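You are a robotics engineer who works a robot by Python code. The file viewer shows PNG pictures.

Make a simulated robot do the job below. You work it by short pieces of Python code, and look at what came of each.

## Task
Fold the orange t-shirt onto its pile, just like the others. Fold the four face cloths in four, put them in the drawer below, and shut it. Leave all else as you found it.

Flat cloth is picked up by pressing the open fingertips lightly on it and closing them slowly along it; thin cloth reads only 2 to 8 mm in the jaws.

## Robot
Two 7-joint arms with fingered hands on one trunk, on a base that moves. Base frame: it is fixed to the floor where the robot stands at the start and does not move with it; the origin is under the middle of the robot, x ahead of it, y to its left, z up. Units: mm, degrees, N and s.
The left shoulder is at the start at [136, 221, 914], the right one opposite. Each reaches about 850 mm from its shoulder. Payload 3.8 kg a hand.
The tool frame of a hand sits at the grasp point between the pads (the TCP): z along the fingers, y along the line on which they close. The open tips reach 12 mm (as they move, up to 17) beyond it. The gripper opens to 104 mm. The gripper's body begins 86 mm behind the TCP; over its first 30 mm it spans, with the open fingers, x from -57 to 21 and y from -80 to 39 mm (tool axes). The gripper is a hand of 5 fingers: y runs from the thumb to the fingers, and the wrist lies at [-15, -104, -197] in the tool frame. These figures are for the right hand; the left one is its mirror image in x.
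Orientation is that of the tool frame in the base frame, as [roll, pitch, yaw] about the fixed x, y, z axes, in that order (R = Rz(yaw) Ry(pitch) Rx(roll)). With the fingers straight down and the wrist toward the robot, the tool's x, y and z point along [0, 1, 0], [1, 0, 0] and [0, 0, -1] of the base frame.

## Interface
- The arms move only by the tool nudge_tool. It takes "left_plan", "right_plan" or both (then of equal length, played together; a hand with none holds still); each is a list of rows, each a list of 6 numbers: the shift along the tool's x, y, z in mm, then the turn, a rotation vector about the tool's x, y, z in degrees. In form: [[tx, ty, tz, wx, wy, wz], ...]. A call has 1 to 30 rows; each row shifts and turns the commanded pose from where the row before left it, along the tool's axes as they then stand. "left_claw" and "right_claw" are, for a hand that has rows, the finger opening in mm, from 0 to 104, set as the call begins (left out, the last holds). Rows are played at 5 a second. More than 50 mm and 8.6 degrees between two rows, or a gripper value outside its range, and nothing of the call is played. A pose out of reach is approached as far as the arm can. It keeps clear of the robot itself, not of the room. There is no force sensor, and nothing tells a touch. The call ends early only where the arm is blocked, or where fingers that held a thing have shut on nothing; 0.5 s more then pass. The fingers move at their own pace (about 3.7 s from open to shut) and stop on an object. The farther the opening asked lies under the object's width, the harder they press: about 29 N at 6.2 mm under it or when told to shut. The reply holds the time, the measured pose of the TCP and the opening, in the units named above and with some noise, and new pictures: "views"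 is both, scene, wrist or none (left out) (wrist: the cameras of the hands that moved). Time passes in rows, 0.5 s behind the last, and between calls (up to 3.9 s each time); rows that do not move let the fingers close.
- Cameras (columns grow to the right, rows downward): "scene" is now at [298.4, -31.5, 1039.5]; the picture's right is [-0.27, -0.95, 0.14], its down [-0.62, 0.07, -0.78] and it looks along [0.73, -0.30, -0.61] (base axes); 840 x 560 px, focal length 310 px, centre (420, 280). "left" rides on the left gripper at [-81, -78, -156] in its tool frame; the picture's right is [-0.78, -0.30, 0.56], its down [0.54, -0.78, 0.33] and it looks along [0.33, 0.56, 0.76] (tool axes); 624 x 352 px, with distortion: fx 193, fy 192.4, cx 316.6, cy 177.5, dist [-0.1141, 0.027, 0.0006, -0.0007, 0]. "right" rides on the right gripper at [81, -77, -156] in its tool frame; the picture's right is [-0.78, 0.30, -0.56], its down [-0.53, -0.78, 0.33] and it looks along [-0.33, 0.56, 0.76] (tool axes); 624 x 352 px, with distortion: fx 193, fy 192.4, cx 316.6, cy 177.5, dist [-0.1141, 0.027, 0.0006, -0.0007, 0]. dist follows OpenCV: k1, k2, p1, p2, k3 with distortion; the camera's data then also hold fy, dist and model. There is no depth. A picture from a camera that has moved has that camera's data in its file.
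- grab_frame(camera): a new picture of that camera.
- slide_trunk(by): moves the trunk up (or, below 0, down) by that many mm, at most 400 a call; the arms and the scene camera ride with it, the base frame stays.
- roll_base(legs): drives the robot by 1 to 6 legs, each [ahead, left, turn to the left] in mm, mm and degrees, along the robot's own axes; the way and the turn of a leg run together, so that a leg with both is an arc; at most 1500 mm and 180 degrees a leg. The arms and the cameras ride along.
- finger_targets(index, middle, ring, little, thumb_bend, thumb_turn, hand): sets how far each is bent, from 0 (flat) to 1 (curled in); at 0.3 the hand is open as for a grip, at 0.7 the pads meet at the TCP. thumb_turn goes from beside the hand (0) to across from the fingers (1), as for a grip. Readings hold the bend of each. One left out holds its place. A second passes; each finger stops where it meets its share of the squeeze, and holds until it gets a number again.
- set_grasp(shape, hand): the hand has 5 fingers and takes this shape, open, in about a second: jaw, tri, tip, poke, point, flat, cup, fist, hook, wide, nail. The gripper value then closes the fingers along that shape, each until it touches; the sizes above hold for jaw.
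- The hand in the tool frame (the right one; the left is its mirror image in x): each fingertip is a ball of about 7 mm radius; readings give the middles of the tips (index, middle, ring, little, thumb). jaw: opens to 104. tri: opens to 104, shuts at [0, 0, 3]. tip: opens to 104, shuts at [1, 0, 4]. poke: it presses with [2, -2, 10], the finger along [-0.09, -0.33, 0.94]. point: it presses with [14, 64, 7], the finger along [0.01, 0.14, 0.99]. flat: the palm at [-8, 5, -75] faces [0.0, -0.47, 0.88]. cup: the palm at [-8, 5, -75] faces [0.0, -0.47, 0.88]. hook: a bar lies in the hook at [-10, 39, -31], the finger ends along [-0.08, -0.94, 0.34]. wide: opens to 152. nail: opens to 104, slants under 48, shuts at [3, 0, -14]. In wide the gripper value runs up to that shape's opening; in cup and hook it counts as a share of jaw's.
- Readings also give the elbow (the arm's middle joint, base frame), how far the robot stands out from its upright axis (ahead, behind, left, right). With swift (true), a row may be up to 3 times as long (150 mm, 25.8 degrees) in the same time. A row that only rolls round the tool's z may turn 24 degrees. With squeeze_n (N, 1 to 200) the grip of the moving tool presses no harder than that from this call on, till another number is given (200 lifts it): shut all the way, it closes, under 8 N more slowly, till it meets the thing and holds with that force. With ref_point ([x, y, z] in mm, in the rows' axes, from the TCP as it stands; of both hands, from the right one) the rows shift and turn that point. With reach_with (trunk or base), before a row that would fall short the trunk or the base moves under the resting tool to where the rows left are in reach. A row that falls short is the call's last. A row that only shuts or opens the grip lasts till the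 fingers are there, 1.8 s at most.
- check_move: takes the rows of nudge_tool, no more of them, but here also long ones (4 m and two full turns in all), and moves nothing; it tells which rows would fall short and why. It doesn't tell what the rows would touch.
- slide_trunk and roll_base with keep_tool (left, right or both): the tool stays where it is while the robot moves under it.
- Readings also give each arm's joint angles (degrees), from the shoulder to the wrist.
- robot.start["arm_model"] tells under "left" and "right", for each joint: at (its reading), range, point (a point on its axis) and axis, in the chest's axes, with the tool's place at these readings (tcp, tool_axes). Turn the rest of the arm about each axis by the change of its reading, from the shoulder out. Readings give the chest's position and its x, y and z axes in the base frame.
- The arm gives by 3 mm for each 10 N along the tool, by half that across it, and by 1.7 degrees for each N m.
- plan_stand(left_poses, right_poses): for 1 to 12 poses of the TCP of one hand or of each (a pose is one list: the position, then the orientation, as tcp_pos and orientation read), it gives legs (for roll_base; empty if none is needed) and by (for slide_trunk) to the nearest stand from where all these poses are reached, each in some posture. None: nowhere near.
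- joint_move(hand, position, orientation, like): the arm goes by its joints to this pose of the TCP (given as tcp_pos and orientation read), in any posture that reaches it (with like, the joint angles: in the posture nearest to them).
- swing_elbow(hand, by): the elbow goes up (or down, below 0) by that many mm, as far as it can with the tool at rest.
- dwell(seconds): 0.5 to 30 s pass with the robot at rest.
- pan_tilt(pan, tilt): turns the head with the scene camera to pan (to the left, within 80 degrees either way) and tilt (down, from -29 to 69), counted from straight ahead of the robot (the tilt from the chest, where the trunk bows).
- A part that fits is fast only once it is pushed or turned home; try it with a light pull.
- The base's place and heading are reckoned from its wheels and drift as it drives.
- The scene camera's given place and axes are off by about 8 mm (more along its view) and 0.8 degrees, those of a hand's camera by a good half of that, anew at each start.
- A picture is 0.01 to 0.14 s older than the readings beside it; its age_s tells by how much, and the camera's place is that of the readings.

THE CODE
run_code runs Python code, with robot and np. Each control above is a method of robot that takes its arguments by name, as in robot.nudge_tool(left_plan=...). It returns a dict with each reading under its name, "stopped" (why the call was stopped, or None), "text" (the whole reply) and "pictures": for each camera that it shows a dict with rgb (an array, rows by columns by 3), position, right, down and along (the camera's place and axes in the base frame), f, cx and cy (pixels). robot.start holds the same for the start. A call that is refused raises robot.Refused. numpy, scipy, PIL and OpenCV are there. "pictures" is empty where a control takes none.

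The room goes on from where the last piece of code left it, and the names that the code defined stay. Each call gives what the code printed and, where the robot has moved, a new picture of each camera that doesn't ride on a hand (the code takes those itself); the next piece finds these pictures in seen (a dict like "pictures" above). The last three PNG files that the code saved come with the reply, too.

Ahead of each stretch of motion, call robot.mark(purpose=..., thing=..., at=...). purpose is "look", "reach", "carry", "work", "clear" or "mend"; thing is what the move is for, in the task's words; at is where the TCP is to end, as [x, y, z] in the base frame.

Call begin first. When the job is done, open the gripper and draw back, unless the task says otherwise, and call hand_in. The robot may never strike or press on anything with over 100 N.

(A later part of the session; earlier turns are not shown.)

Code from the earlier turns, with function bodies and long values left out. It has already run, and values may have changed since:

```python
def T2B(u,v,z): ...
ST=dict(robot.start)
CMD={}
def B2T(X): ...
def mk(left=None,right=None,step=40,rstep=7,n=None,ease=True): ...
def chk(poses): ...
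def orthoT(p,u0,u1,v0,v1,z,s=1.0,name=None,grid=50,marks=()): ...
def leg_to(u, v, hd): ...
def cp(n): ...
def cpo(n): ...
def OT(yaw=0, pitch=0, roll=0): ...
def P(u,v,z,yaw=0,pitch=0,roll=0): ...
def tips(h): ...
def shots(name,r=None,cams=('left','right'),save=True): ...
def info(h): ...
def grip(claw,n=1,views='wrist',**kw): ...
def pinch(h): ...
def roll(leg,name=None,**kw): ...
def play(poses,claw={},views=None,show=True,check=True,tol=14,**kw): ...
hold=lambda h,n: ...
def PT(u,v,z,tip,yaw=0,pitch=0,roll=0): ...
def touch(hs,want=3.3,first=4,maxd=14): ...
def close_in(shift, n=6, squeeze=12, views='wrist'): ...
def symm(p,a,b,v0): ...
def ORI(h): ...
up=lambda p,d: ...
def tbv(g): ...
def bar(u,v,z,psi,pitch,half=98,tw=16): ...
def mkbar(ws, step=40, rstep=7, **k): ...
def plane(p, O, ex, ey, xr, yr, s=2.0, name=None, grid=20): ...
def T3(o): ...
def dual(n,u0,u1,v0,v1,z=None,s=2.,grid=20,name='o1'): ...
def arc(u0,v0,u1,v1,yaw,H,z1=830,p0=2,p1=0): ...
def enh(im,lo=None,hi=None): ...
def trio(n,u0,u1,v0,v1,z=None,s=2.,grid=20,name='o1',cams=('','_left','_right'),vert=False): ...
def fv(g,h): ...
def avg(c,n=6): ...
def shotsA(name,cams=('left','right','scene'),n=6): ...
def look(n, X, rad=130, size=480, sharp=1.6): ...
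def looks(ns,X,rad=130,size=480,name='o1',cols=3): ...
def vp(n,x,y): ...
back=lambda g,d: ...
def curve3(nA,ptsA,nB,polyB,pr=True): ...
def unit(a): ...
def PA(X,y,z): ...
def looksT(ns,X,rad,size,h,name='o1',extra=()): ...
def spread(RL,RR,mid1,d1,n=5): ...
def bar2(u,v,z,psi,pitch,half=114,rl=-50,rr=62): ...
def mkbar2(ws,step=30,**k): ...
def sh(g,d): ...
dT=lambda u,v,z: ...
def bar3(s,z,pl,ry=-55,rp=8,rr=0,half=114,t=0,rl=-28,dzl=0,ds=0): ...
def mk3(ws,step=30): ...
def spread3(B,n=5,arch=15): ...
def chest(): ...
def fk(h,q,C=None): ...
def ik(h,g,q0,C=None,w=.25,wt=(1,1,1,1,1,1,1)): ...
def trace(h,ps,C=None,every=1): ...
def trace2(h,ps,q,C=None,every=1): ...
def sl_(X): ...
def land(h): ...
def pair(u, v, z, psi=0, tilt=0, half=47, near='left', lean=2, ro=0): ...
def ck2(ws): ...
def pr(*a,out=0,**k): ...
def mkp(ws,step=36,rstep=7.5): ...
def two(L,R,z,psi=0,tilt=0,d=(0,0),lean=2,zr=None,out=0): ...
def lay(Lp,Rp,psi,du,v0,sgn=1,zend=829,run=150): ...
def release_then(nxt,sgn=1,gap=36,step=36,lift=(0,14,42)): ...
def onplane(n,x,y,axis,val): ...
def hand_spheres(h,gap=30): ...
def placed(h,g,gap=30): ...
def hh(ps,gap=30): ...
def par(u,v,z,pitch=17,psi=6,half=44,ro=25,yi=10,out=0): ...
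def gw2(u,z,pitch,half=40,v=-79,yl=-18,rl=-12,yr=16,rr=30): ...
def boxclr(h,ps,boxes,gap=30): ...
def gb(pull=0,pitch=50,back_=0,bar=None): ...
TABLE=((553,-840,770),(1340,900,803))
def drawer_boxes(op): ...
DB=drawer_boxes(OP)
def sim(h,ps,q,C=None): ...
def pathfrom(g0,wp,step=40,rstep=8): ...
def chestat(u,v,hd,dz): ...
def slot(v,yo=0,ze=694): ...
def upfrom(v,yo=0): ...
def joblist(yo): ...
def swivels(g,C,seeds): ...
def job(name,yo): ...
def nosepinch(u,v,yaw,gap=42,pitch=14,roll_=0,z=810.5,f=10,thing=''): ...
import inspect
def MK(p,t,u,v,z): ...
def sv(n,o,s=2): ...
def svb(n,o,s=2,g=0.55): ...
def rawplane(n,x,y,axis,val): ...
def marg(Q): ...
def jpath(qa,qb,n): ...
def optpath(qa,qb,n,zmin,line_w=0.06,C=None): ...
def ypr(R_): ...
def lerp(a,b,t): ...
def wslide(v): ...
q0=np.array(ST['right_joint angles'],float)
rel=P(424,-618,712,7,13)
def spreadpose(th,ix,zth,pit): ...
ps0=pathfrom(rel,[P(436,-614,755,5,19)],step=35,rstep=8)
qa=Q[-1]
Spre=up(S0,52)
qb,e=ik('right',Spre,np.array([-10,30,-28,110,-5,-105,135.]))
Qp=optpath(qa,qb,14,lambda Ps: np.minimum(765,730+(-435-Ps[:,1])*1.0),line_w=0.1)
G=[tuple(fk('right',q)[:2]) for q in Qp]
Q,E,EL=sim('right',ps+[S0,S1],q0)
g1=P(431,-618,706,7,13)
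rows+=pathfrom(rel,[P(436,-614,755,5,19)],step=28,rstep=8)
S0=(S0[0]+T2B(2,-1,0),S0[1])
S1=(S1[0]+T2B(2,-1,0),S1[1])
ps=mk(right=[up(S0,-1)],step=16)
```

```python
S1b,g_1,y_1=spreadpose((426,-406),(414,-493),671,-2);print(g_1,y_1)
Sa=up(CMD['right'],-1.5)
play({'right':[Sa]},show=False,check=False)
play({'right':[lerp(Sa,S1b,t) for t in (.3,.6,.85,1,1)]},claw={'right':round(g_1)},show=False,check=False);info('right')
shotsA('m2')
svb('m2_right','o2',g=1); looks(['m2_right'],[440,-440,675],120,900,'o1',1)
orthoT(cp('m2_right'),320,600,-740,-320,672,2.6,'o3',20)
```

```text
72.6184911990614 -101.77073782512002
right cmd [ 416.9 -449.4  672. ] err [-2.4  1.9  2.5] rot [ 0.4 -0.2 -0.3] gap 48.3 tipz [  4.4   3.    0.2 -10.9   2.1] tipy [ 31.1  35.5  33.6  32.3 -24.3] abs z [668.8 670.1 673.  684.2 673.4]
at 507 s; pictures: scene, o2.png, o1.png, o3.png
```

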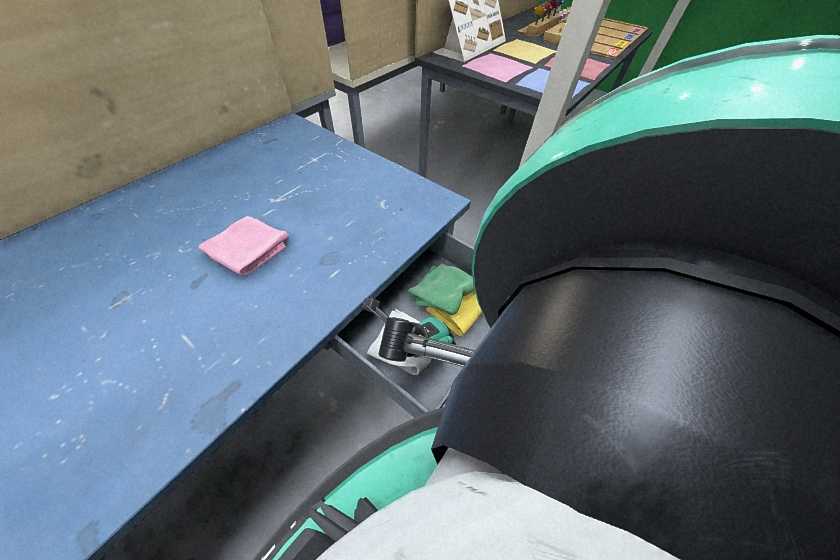

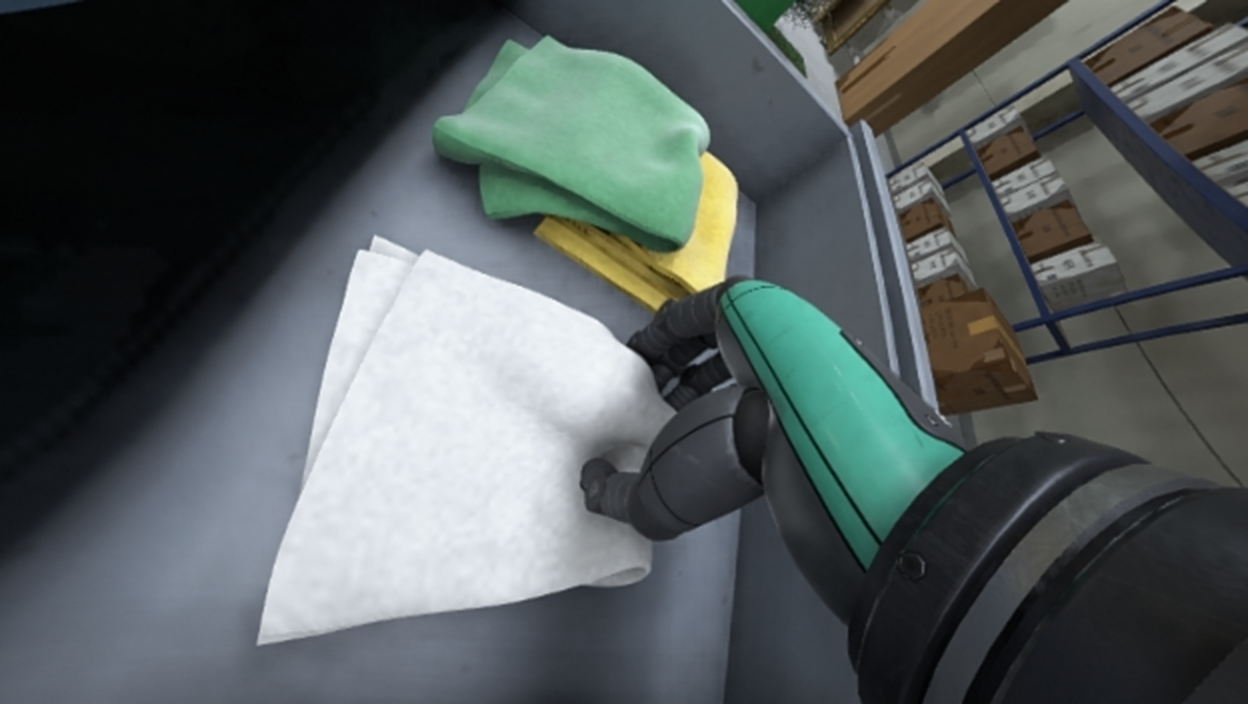

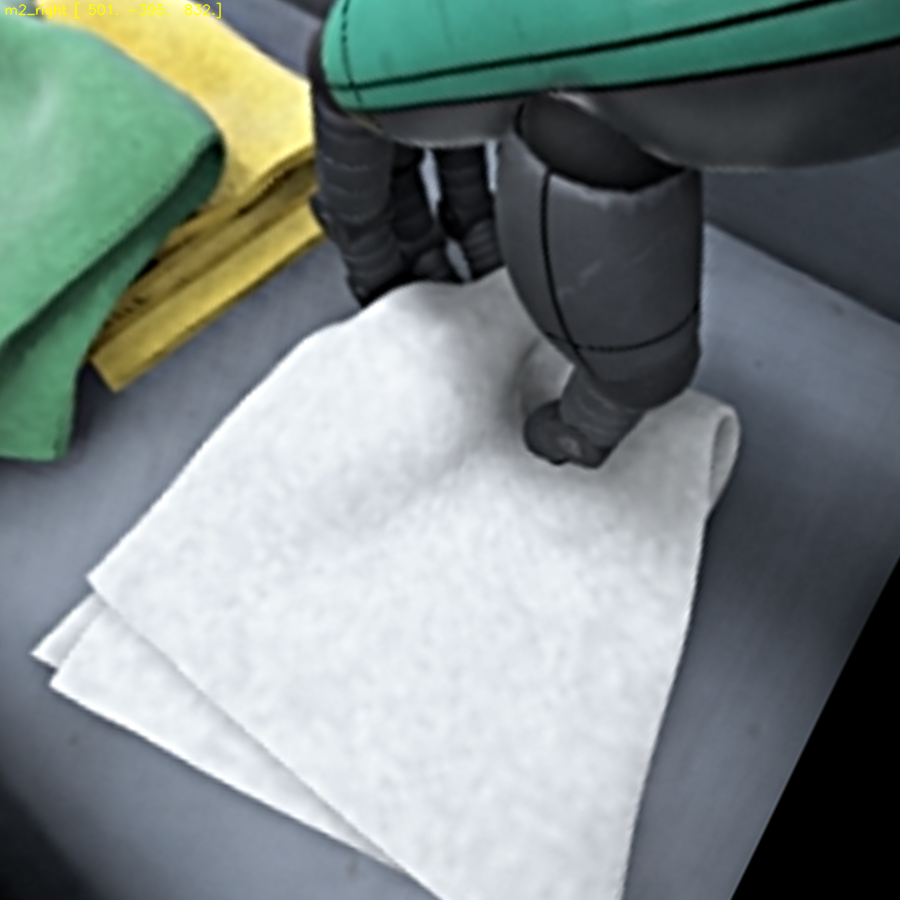

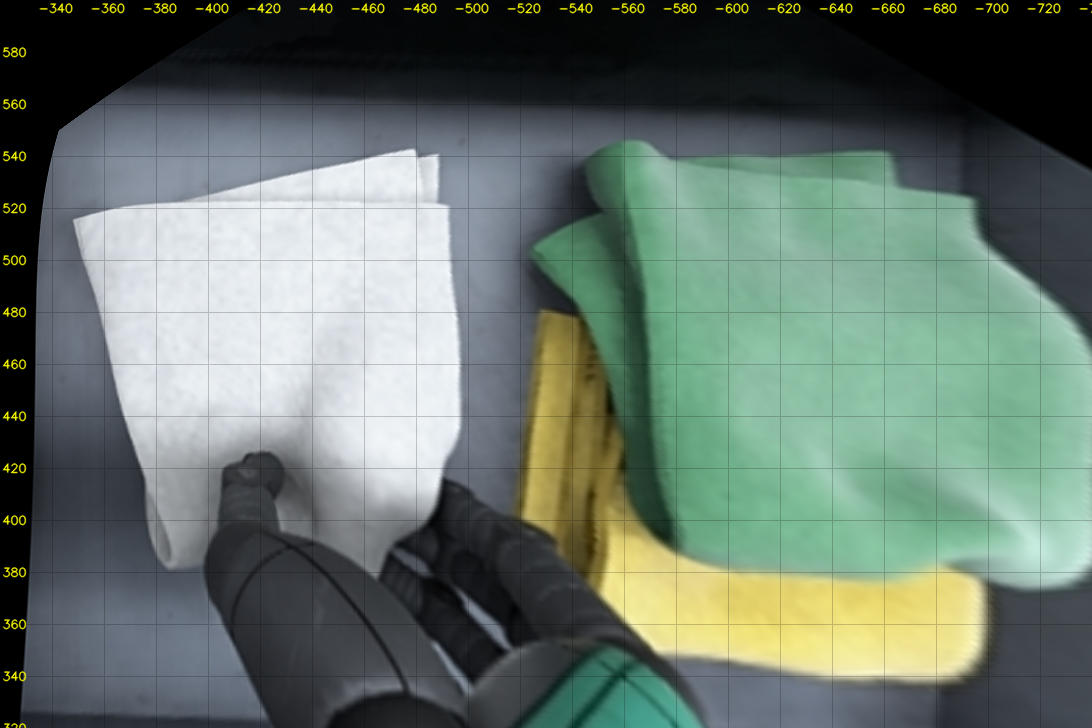

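```python
g=up(CMD['right'],3)
r=play({'right':[g]*4},claw={'right':73},show=False,check=False);info('right');print(r['text'][:900])
shotsA('m3')
svb('m3_right','o2',g=1); looks(['m3_right'],[440,-440,675],120,900,'o1',1)
orthoT(cp('m3_right'),320,600,-740,-320,672,2.6,'o3',20)
```

```text
right cmd [ 416.9 -449.4  675. ] err [-2.   0.6  1.6] rot [ 0.1 -0.2 -0.2] gap 41.4 tipz [  3.8   2.9  -0.3 -12.    3. ] tipy [ 27.9  28.8  23.6  24.8 -26.4] abs z [671.8 672.7 676.1 687.8 674.6]
clock: 507.7
left_tcp_pos: [671.5, 145.6, 1014.4]
left_orientation: [156.3, 18.2, 68.1]
left_finger_gap: 34.3
left_shape: jaw
left_bend: [0.56, 0.57, 0.57, 0.57, 0.57, 1.0]
left_fingertips: [[-6.0, 24.1, 4.2], [11.0, 24.2, 3.8], [26.5, 24.1, -0.2], [41.9, 27.2, -12.3], [-0.3, -25.3, 3.3]]
left_joint angles: [30.9, 78.0, -42.3, 119.0, 72.4, -21.1, 22.6]
left_elbow: [242.1, 414.9, 1188.0]
right_tcp_pos: [461.0, -401.2, 676.6]
right_orientation: [-177.9, 0.2, -5.4]
right_finger_gap: 41.4
right_shape: jaw
right_bend: [0.54, 0.54, 0.58, 0.58, 0.55, 1.0]
right_fingertips: [[6.2, 27.9, 3.8], [-10.3, 28.8, 2.9], [-26.5, 23.6, -0.3], [-42.9, 24.8, -12.0], [0.0, -26.4, 3.0]]
right_joint angles: [-21.1, 18.5, -11.6, 104.1, -19.0, -92.9, 118.2]
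right_elbow: [160.1, -404.0, 982.0]
right joints allow a turn about the tool's z of: [180.0, -360.0]
trunk travel left (down, up): [-321.0, 136.0]
robot x, y
at 508 s; pictures: scene, o2.png, o1.png, o3.png
```

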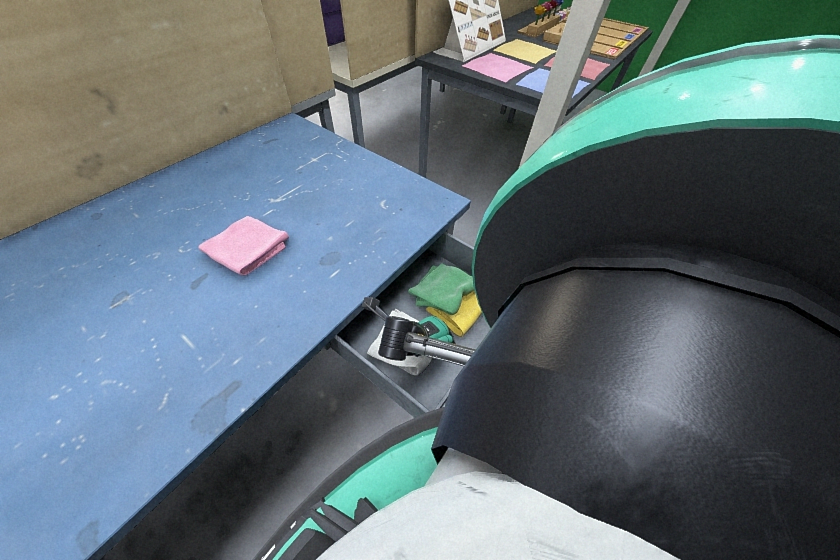

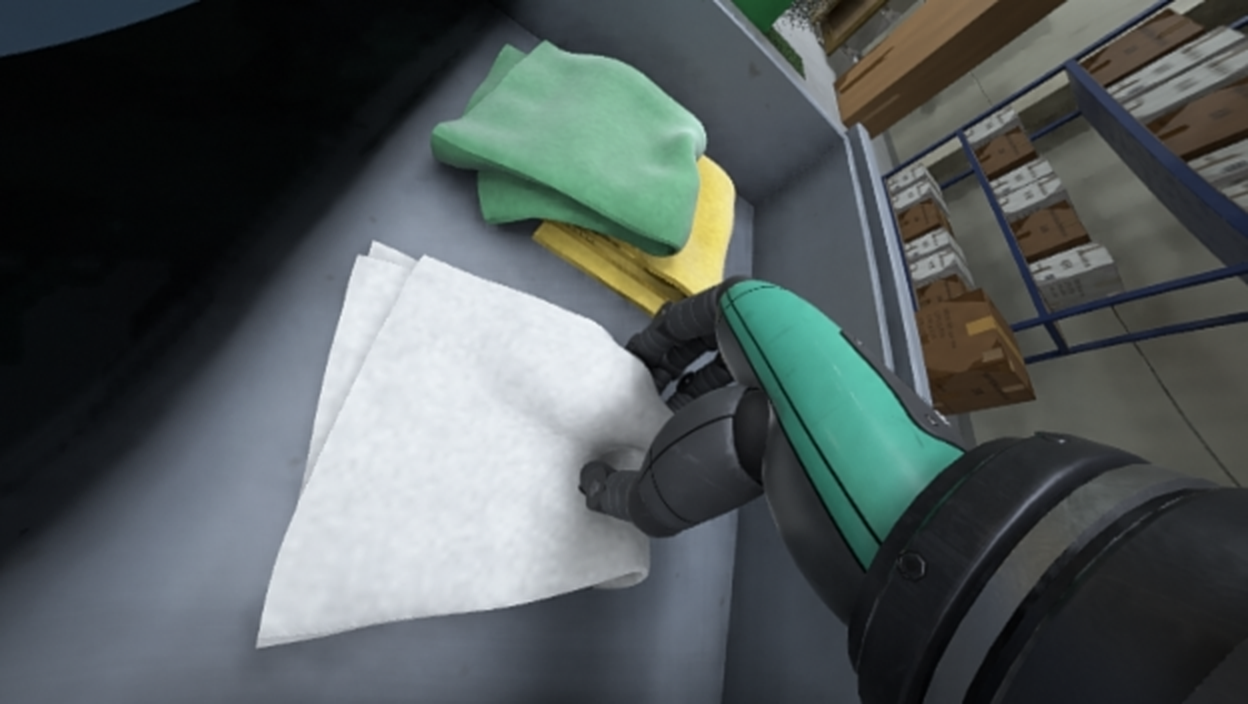

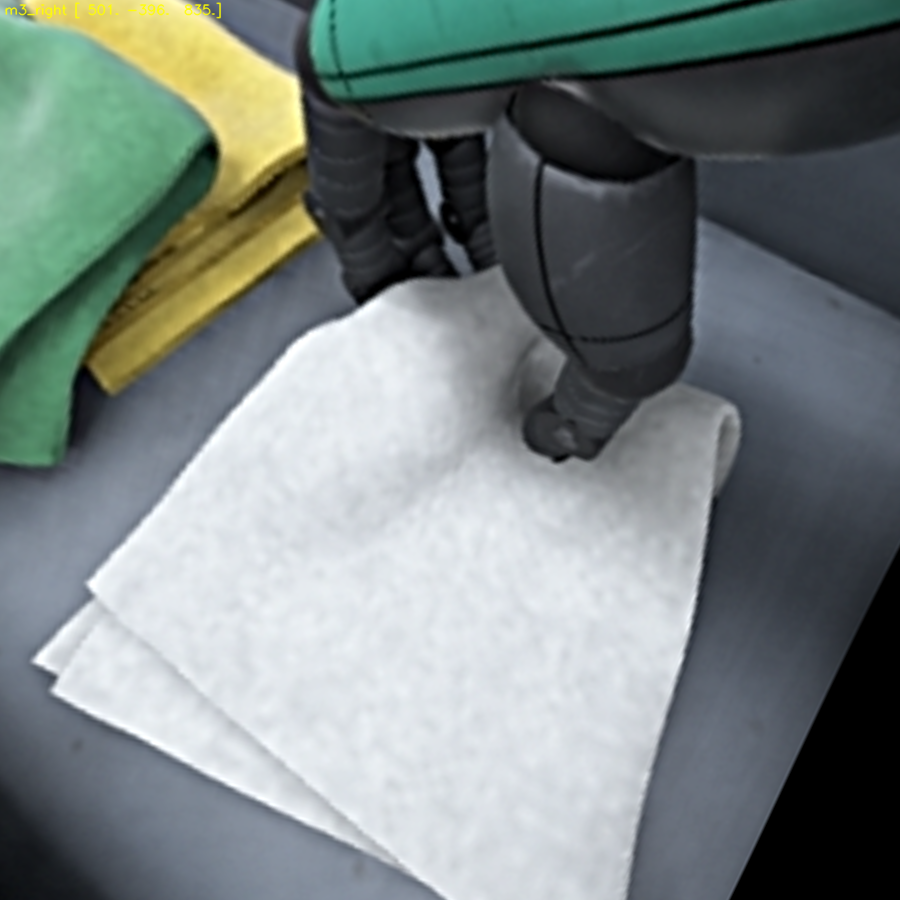

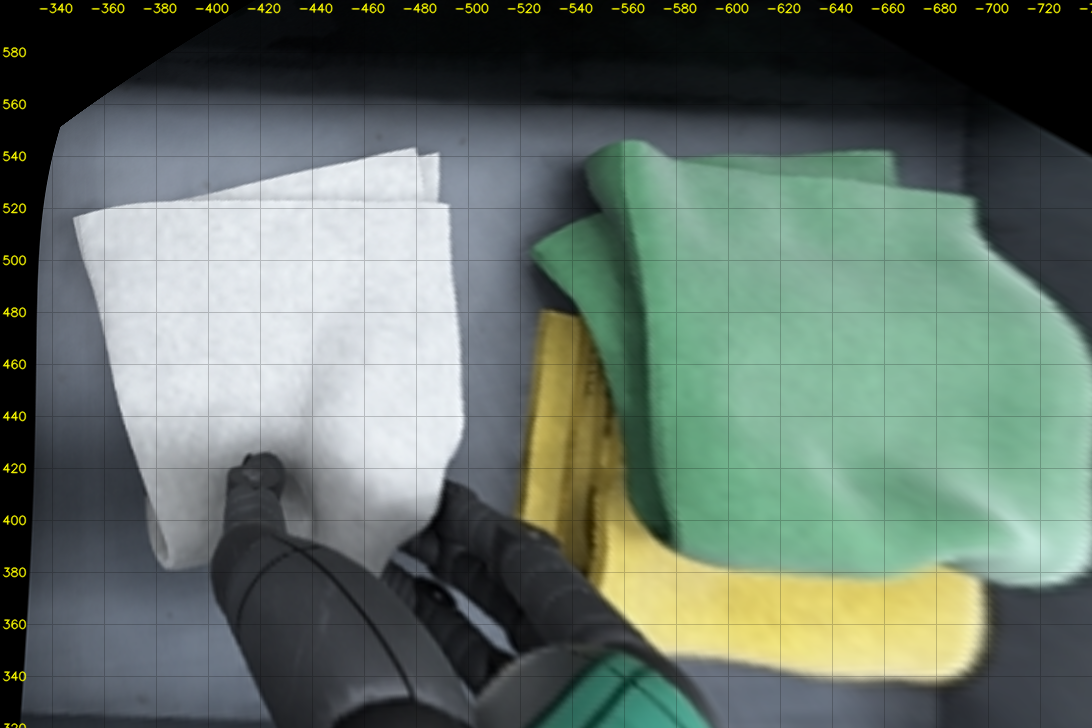

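```python
g=CMD['right']
r=play({'right':[up(g,5),up(g,12),up(g,20),up(g,24)]},claw={'right':70},show=False,check=False);info('right');print(ST['right_bend'])
shotsA('m4')
svb('m4_right','o2',g=1); looks(['m4_right'],[440,-440,675],120,900,'o1',1)
orthoT(cp('m4_right'),320,600,-740,-320,672,2.6,'o3',20)
```

```text
right cmd [ 416.9 -449.4  699. ] err [-2.1  0.8  1.1] rot [ 0.1 -0.2 -0.2] gap 70.1 tipz [  3.4   3.5   0.2 -12.2   2.8] tipy [ 41.6  42.2  42.   40.2 -43.7] abs z [695.2 695.1 698.5 711.  698.9]
[0.43, 0.43, 0.43, 0.45, 0.43, 0.99]
at 509 s; pictures: scene, o2.png, o1.png, o3.png
```

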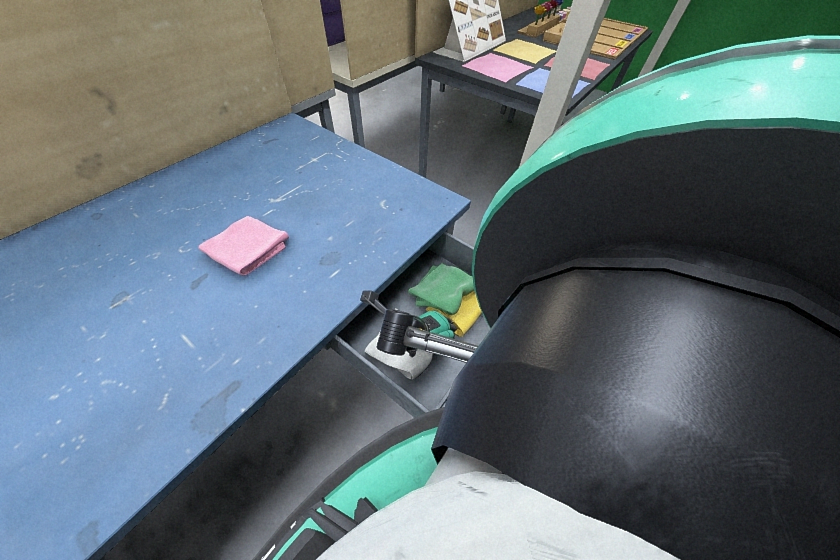

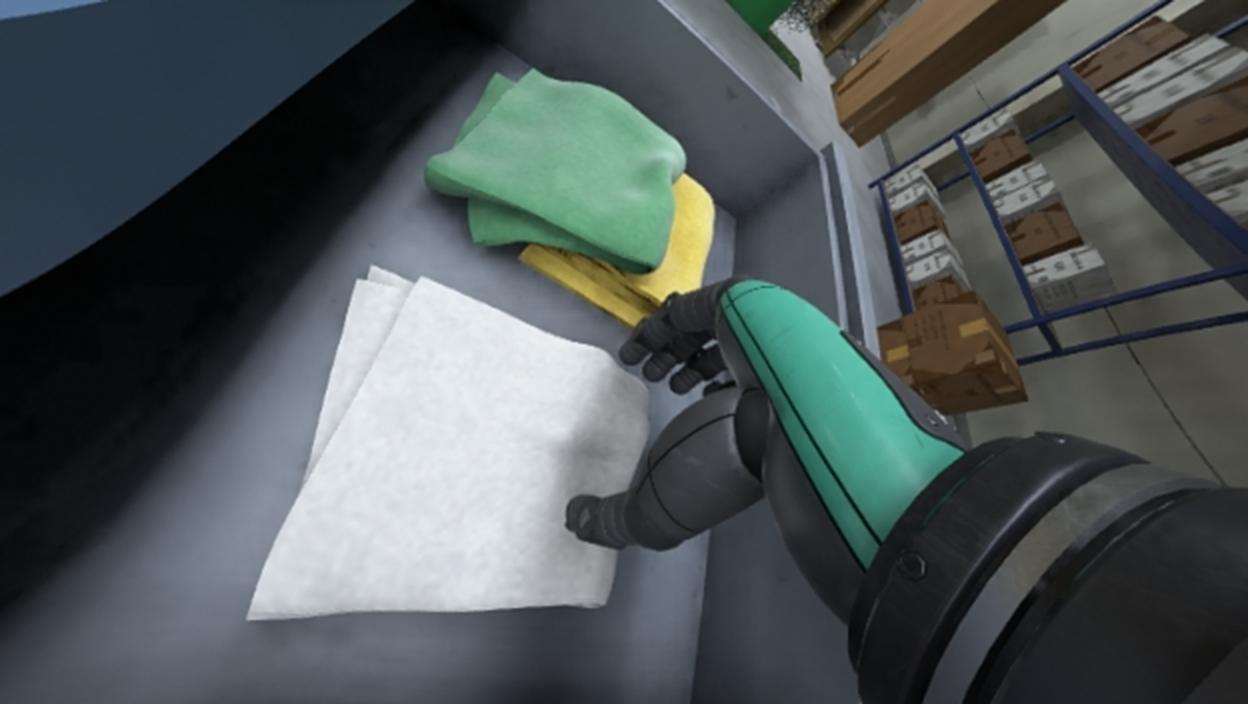

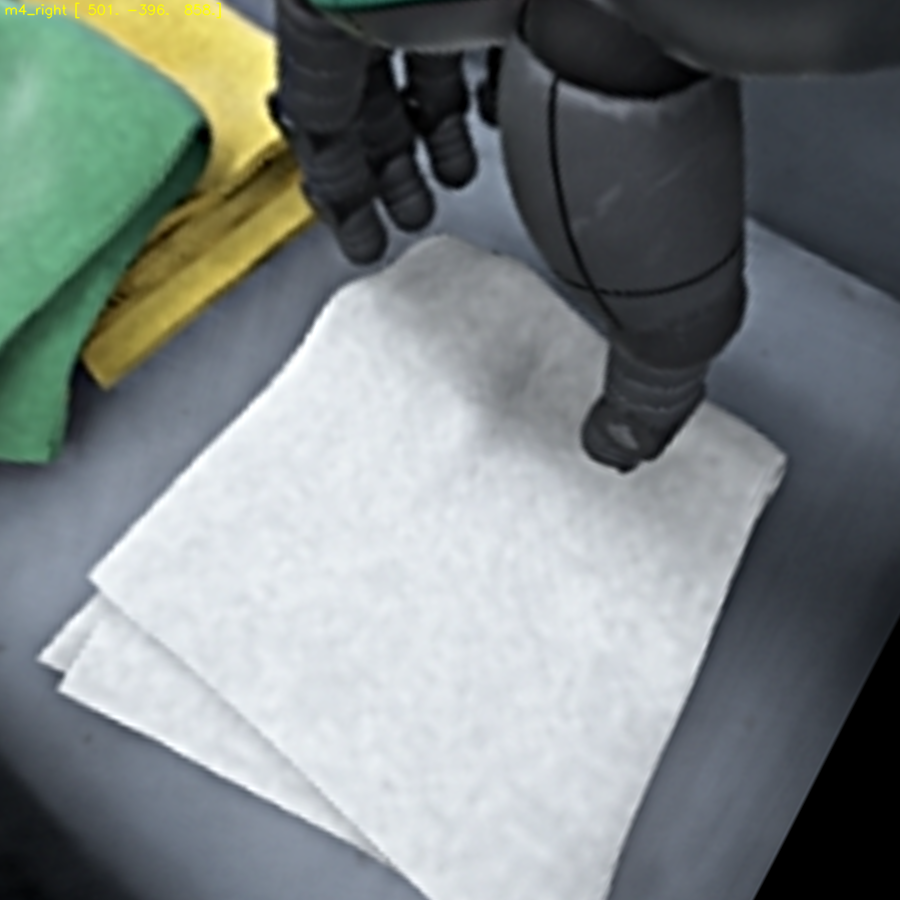

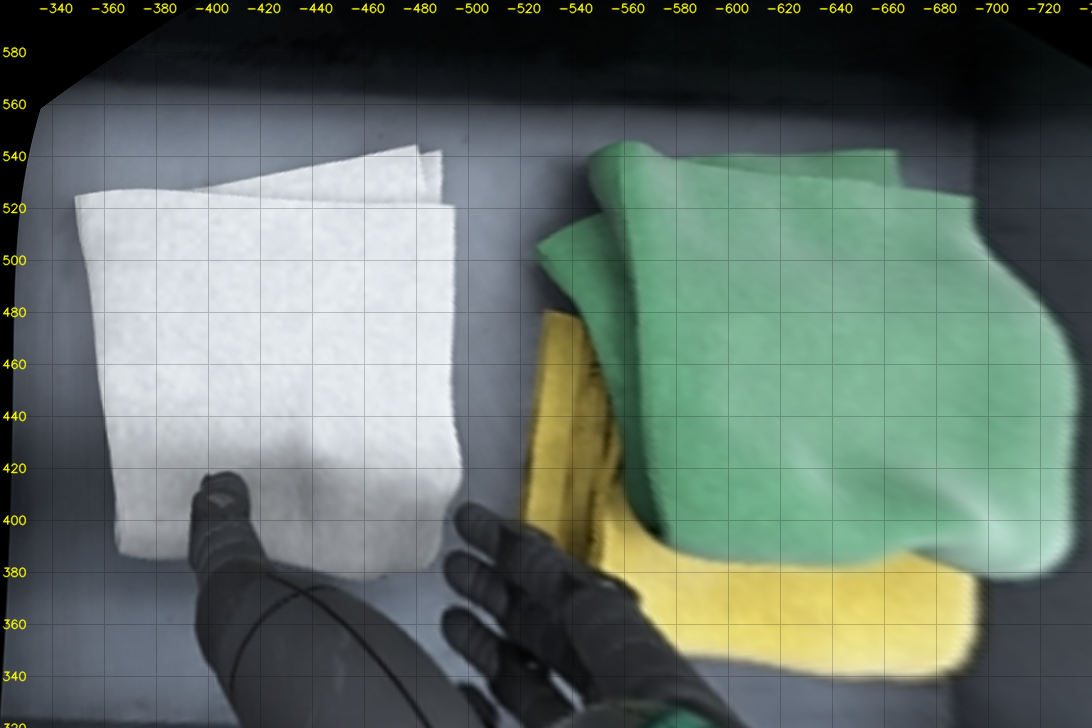

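```python
seed=np.array([45,5,-35,45,-30,-95,100.])
C0=chest()
for du in (0,60,80,100):
  C=(C0[0]+T2B(du,0,0),C0[1])
  for yaw,ro in [(-73,0),(-65,0),(-73,12),(-65,15),(-60,25)]:
    g=PT(875,-263,810,(0,-27,3),yaw,14,ro);q,e=ik('right',g,seed,C);q,e=ik('right',g,q,C)
    print(du,yaw,ro,q.round(),round(e,1))
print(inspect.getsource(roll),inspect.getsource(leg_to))
```

```text
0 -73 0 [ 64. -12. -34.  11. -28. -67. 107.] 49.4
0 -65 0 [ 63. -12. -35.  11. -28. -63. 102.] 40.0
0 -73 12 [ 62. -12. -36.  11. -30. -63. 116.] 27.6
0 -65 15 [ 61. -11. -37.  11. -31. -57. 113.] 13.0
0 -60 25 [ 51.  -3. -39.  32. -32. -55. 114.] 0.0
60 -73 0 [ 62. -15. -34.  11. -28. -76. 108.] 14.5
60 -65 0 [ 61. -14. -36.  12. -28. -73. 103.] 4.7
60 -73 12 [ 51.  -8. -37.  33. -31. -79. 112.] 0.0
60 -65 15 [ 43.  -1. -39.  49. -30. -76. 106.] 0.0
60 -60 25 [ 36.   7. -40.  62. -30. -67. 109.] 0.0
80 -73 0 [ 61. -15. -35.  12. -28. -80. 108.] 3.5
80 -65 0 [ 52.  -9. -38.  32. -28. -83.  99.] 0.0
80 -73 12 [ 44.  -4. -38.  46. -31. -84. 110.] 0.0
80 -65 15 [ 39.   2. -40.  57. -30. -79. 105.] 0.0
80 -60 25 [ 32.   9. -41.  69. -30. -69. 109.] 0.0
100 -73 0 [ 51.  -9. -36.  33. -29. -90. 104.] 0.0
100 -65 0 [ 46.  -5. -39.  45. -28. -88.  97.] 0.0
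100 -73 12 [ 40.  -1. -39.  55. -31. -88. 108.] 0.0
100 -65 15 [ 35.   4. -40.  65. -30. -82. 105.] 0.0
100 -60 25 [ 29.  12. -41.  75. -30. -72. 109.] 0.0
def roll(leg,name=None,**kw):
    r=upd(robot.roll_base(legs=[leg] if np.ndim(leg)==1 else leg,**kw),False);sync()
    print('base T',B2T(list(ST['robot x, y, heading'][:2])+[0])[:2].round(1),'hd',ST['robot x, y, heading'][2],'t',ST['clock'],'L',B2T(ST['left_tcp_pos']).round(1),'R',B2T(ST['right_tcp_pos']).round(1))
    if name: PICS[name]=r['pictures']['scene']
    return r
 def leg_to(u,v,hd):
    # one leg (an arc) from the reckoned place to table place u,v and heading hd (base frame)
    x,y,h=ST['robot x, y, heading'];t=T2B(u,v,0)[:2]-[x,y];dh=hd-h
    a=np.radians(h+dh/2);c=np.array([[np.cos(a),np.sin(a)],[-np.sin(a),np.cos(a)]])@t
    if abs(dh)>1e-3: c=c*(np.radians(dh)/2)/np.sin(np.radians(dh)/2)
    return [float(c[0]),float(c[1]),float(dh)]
at 509 s; pictures: none, as the robot has not moved
```

```python
q0=np.array(ST['right_joint angles'],float)
DU=115
gk=PT(875,-263,810,(0,-27,3),-70,14,3);print(B2T(gk[0]))
pre=(gk[0]+T2B(-DU,0,58),gk[1])
wp=[P(432,-446,775,-86,5),P(500,-415,858,-72,16),P(630,-345,882,-68,18,2),pre]
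ps=mk(right=wp,step=40,rstep=7.5)
Q,E,EL=sim('right',ps['right'],q0)
for i in range(0,len(Q),2): print(B2T(ps['right'][i][0]).round(),Q[i].round(),E[i].round(1),EL[i].round())
print(marg(Q),boxclr('right',ps['right'],DB+[TABLE],gap=50))
chk(ps)
print(leg_to(186+DU,-114,4.5), B2T(list(ST['robot x, y, heading'][:2])+[0]))
```

```text
[ 883.56481302 -286.99069066  819.43878909]
[ 418. -449.  713.] [-23.  20. -11. 112. -20. -97. 115.] 0.0 [ 108. -427.  987.]
[ 430. -447.  769.] [ -24.   26.  -15.  122.  -24. -102.  108.] 0.0 [ 107. -453.  998.]
[ 467. -431.  832.] [ -17.   29.  -22.  128.  -31. -109.   99.] 0.0 [ 139. -465.  994.]
[ 522. -403.  866.] [  -4.   27.  -30.  124.  -36. -112.   91.] 0.0 [ 192. -452.  980.]
[ 588. -367.  879.] [   8.   19.  -34.  114.  -38. -112.   87.] 0.0 [ 254. -417.  971.]
[ 656. -333.  882.] [  20.   11.  -36.   99.  -37. -109.   87.] 0.0 [ 311. -378.  978.]
[ 725. -304.  881.] [  32.    3.  -35.   79.  -35. -104.   89.] 0.0 [ 367. -336. 1004.]
[ 769. -287.  877.] [ 40.  -3. -33.  63. -34. -99.  92.] 0.0 [ 402. -308. 1033.]
[ 42.  20. 111.  16. 126.   2.  57.] [45, 58, 76, 86, 72, 64, 57, 51, 56, 58, 58, 59, 58, 57, 56]
every row is in reach
right fingertips at the last pose, as now bent (base frame): [[817.0, -236.0, 883.0], [802.0, -244.0, 882.0], [788.0, -250.0, 886.0], [772.0, -253.0, 896.0], [775.0, -164.0, 864.0]]
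[114.5709922978063, 3.3959282357582428, 0.0] [ 186.37869053 -113.99554253    0.        ]
at 509 s; pictures: scene
```

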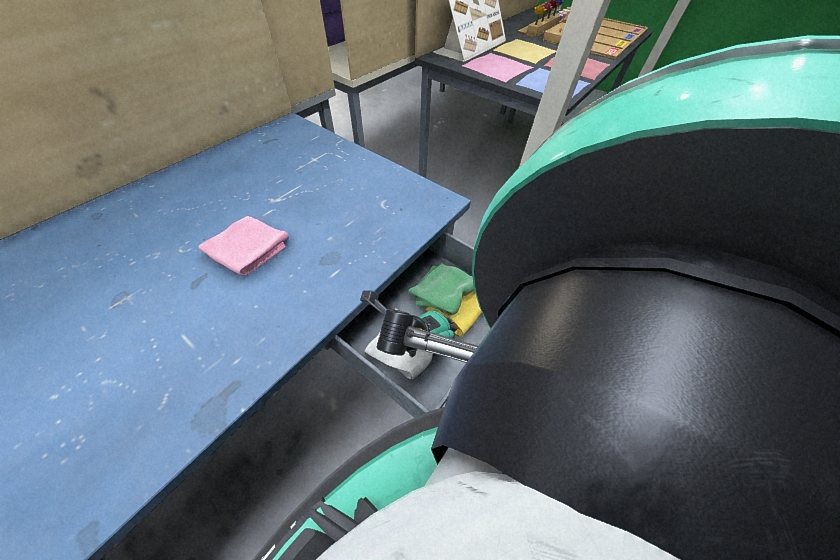

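```python
MK('reach','pink face cloth',884,-287,819)
wp=[P(432,-446,775,-84,8),P(500,-415,858,-66,20),P(630,-345,882,-64,20,2),pre]
ps=mk(right=wp,step=40,rstep=7.5)
play(ps,claw={'right':38})
shotsA('p0a')
r=roll(leg_to(186+DU,-114,4.5)); print(r.get('stopped'))
shotsA('p0')
looks(['p0a','p0'],[470,-530,690],200,800,'o1',2)
svb('p0_right','o2',g=1)
orthoT(cp('p0_right'),760,1020,-460,-200,815,3,'o3',20)
```

```text
right T [ 767.2 -285.   877.2] err [-1.6  1.8 -0.2] rot 0.7 gap 36.3 q [  41.   -3.  -34.   63.  -33. -100.   92.] elb [ 403. -309. 1033.] t 512.3
base T [ 305.7 -116.2] hd 4.5 t 514.3 L [ 800.6   71.9 1013.5] R [ 883.2 -285.8  876.3]
None
at 514 s; pictures: scene, o1.png, o2.png, o3.png
```

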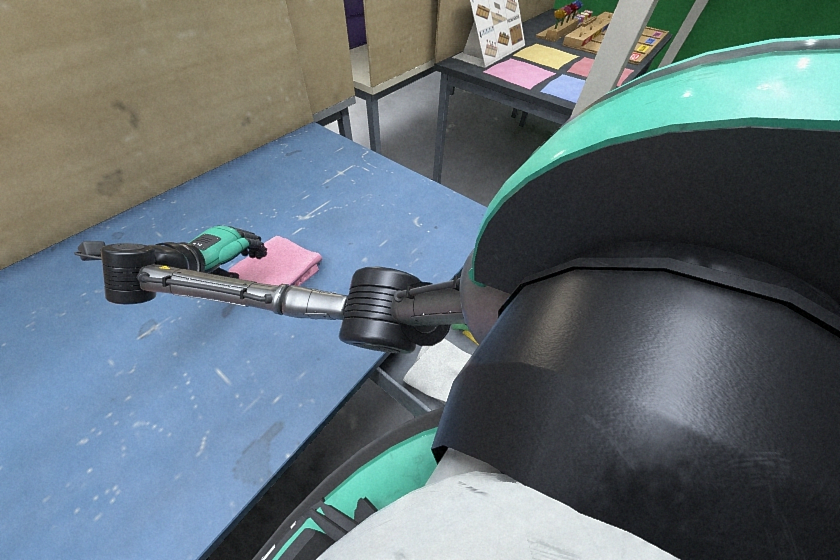

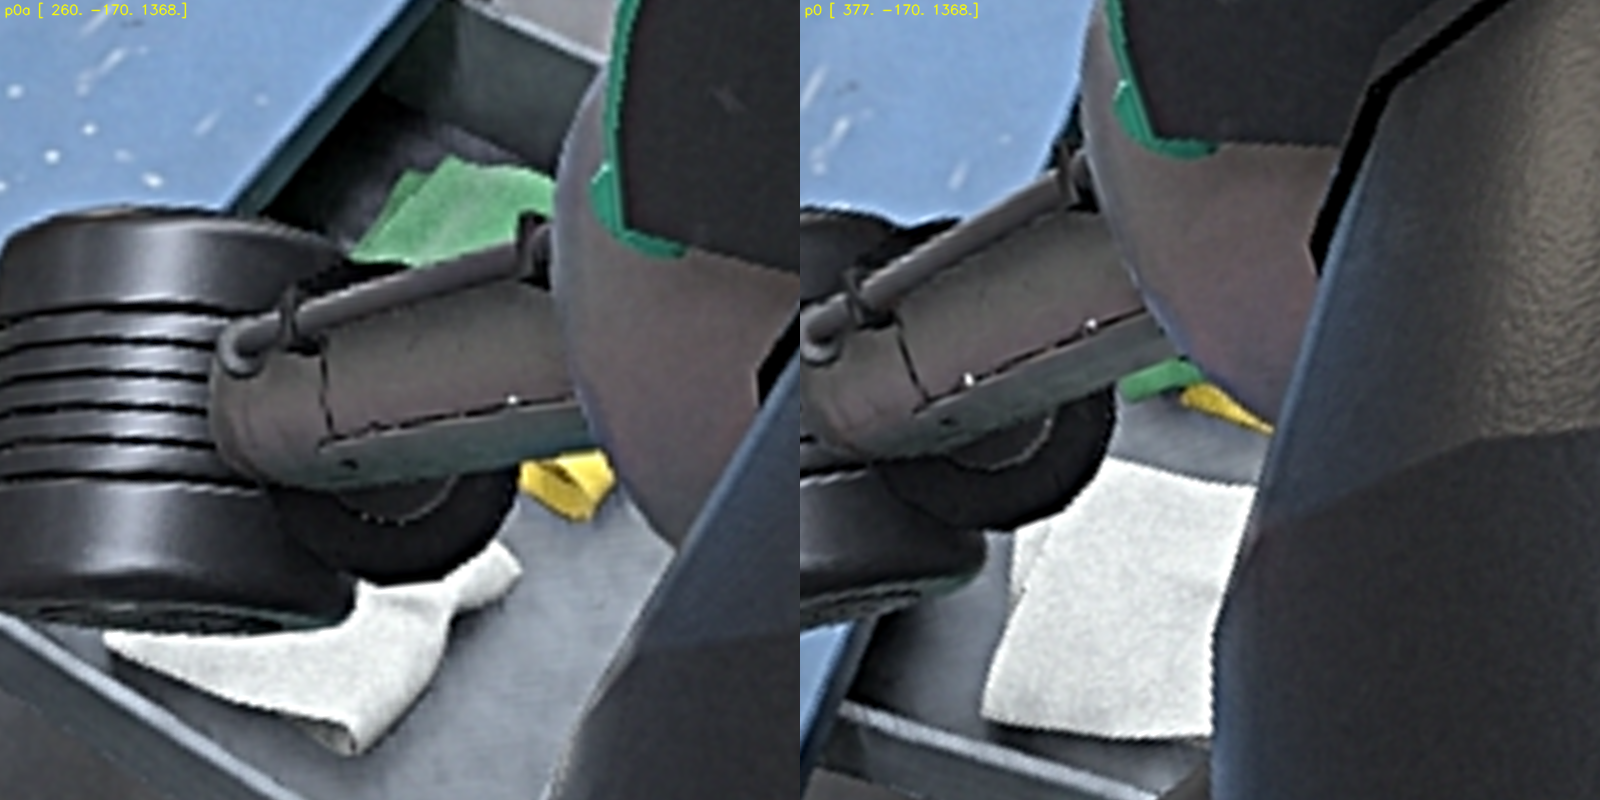

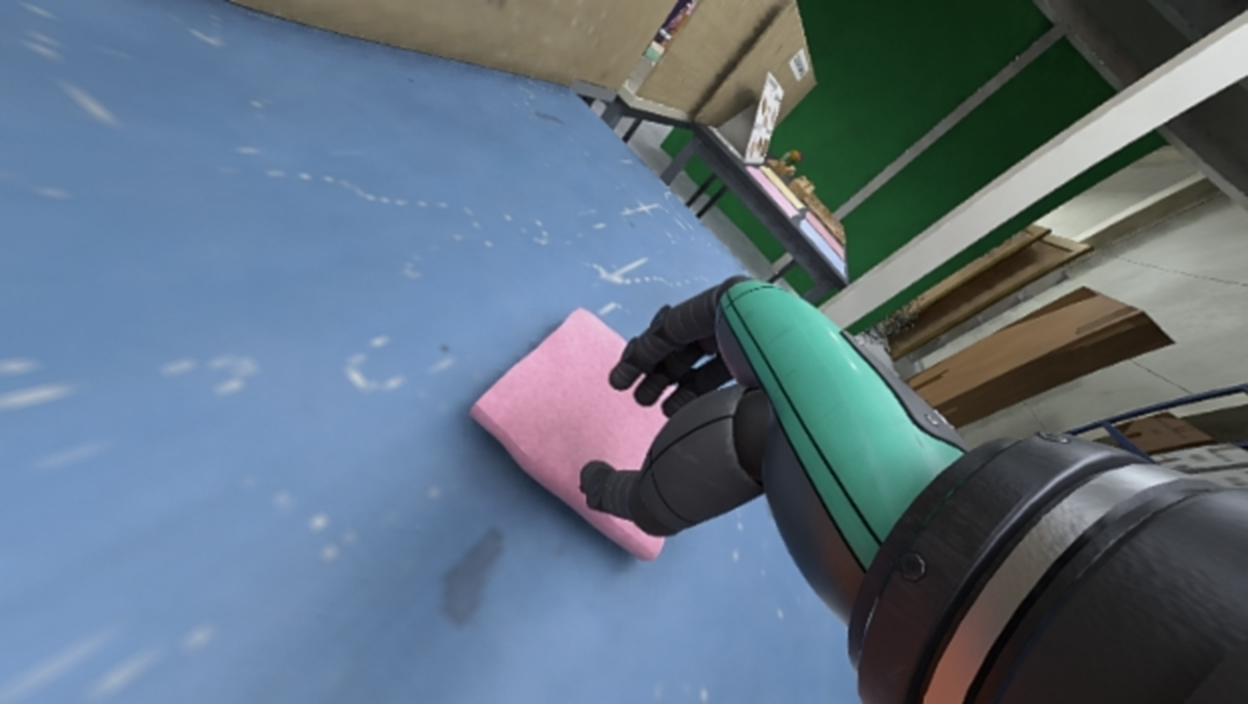

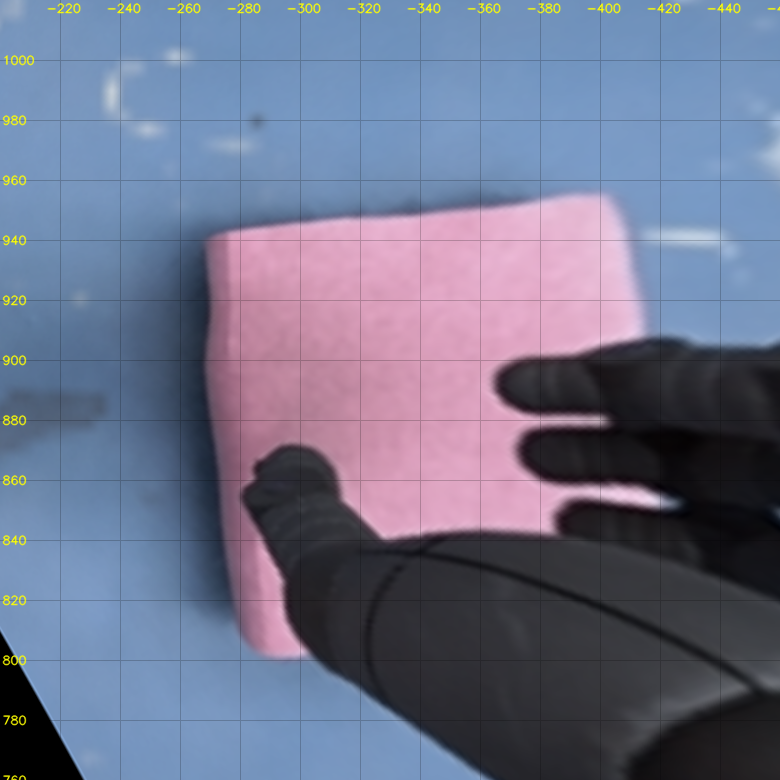

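```python
nosepinch(874,-261,-70,gap=40,roll_=2,z=809.5,thing='pink face cloth')
shotsA('p1')
svb('p1_right','o2',g=1)
```

```text
right cmd [ 882.9 -285.9  819.2] err [-1.3 -0.1  0.6] rot [ 0.1  0.  -0.2] gap 38.6 tipz [  4.3   4.1   0.3 -12.3   3.4] tipy [ 26.8  27.2  27.2  29.6 -28.3] abs z [822.3 822.  825.2 837.4 809.7]
right cmd [ 886.4 -295.3  823.2] err [-1.2 -0.3  0.5] rot [ 0.2  0.  -0.2] gap 0.0 tipz [  3.8   4.7   0.6 -12.4   4. ] tipy [  3.3   3.2   0.9   2.8 -15.6] abs z [821.1 819.5 822.4 835.  816.2]
[19.7 23.6]
at 518 s; pictures: scene, o2.png
```

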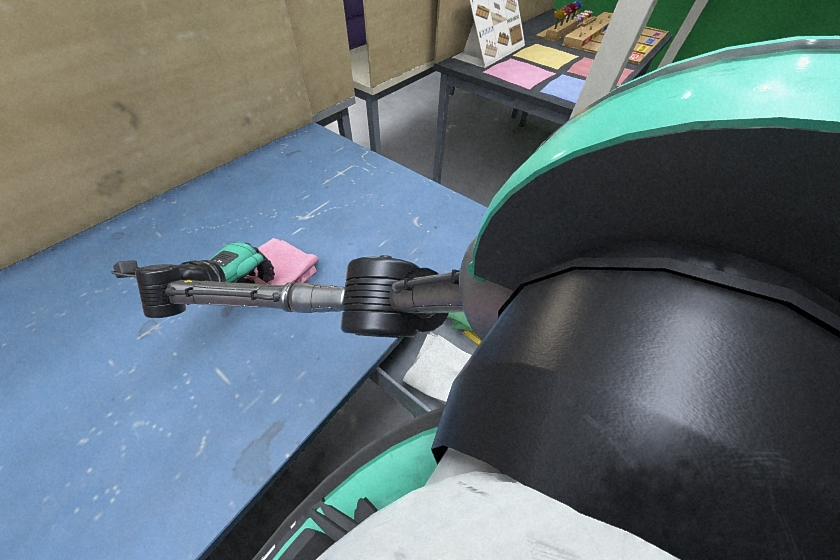

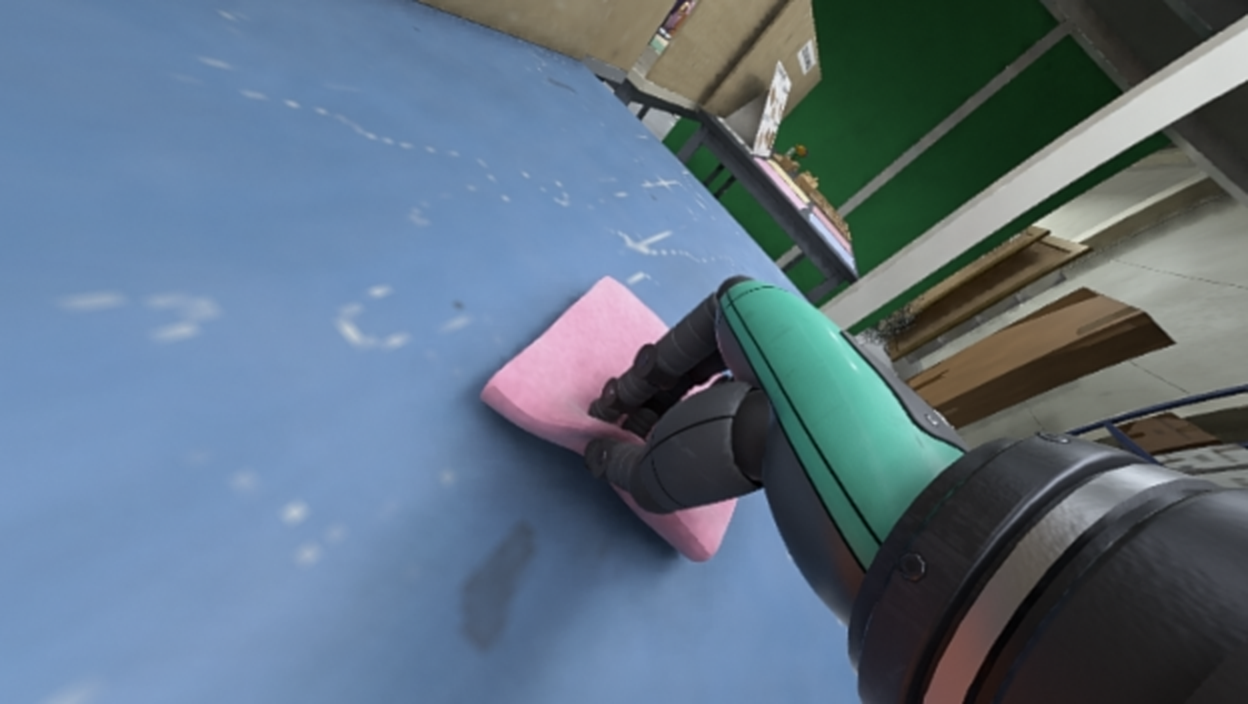

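```python
MK('carry','pink face cloth',445,-421,714)
wk=[P(850,-300,833,-56,20,2),P(795,-325,836,-28,25,2),P(745,-372,838,0,29,1),P(690,-420,838,16,30,1)]
ps=mk(right=wk,step=19,rstep=5.5)
Q,E,EL=sim('right',ps['right'],np.array(ST['right_joint angles'],float));print(len(Q),marg(Q),Q[-1].round(),E.max())
play(ps);print(pinch('right'))
r=roll(leg_to(186,-114,4.5)); print(r.get('stopped'),pinch('right'));info('right')
shotsA('p2')
svb('p2_right','o2',g=.8); looks(['p2'],[520,-470,740],220,900,'o1',1)
orthoT(cp('p2'),420,760,-600,-240,818,2.5,'o3',50)
```

```text
19 [67. 24. 93. 27. 90. 20. 31.] [  1.  84. -52. 115. -74. -28. 141.] 0.2101853237662298
right T [ 689.1 -420.5  837.7] err [-0.8 -0.6 -0.3] rot 0.1 gap 0.0 q [ -4.  84. -47. 116. -74. -28. 142.] elb [ 325. -623. 1192.] t 522.3
[18.4 23.8]
base T [ 178.2 -108.9] hd 4.2 t 524.1 L [ 678.8   73.5 1013.8] R [ 567.6 -418.5  837.7]
None [18.4 23.8]
right cmd [ 567.6 -418.5  837.7] err [0. 0. 0.] rot [0. 0. 0.] gap 0.0 tipz [  4.    4.1   0.5 -12.4   4.3] tipy [  2.    2.2   0.    2.8 -14.8] abs z [835.4 835.1 836.8 849.2 826.7]
at 524 s; pictures: scene, o2.png, o1.png, o3.png
```

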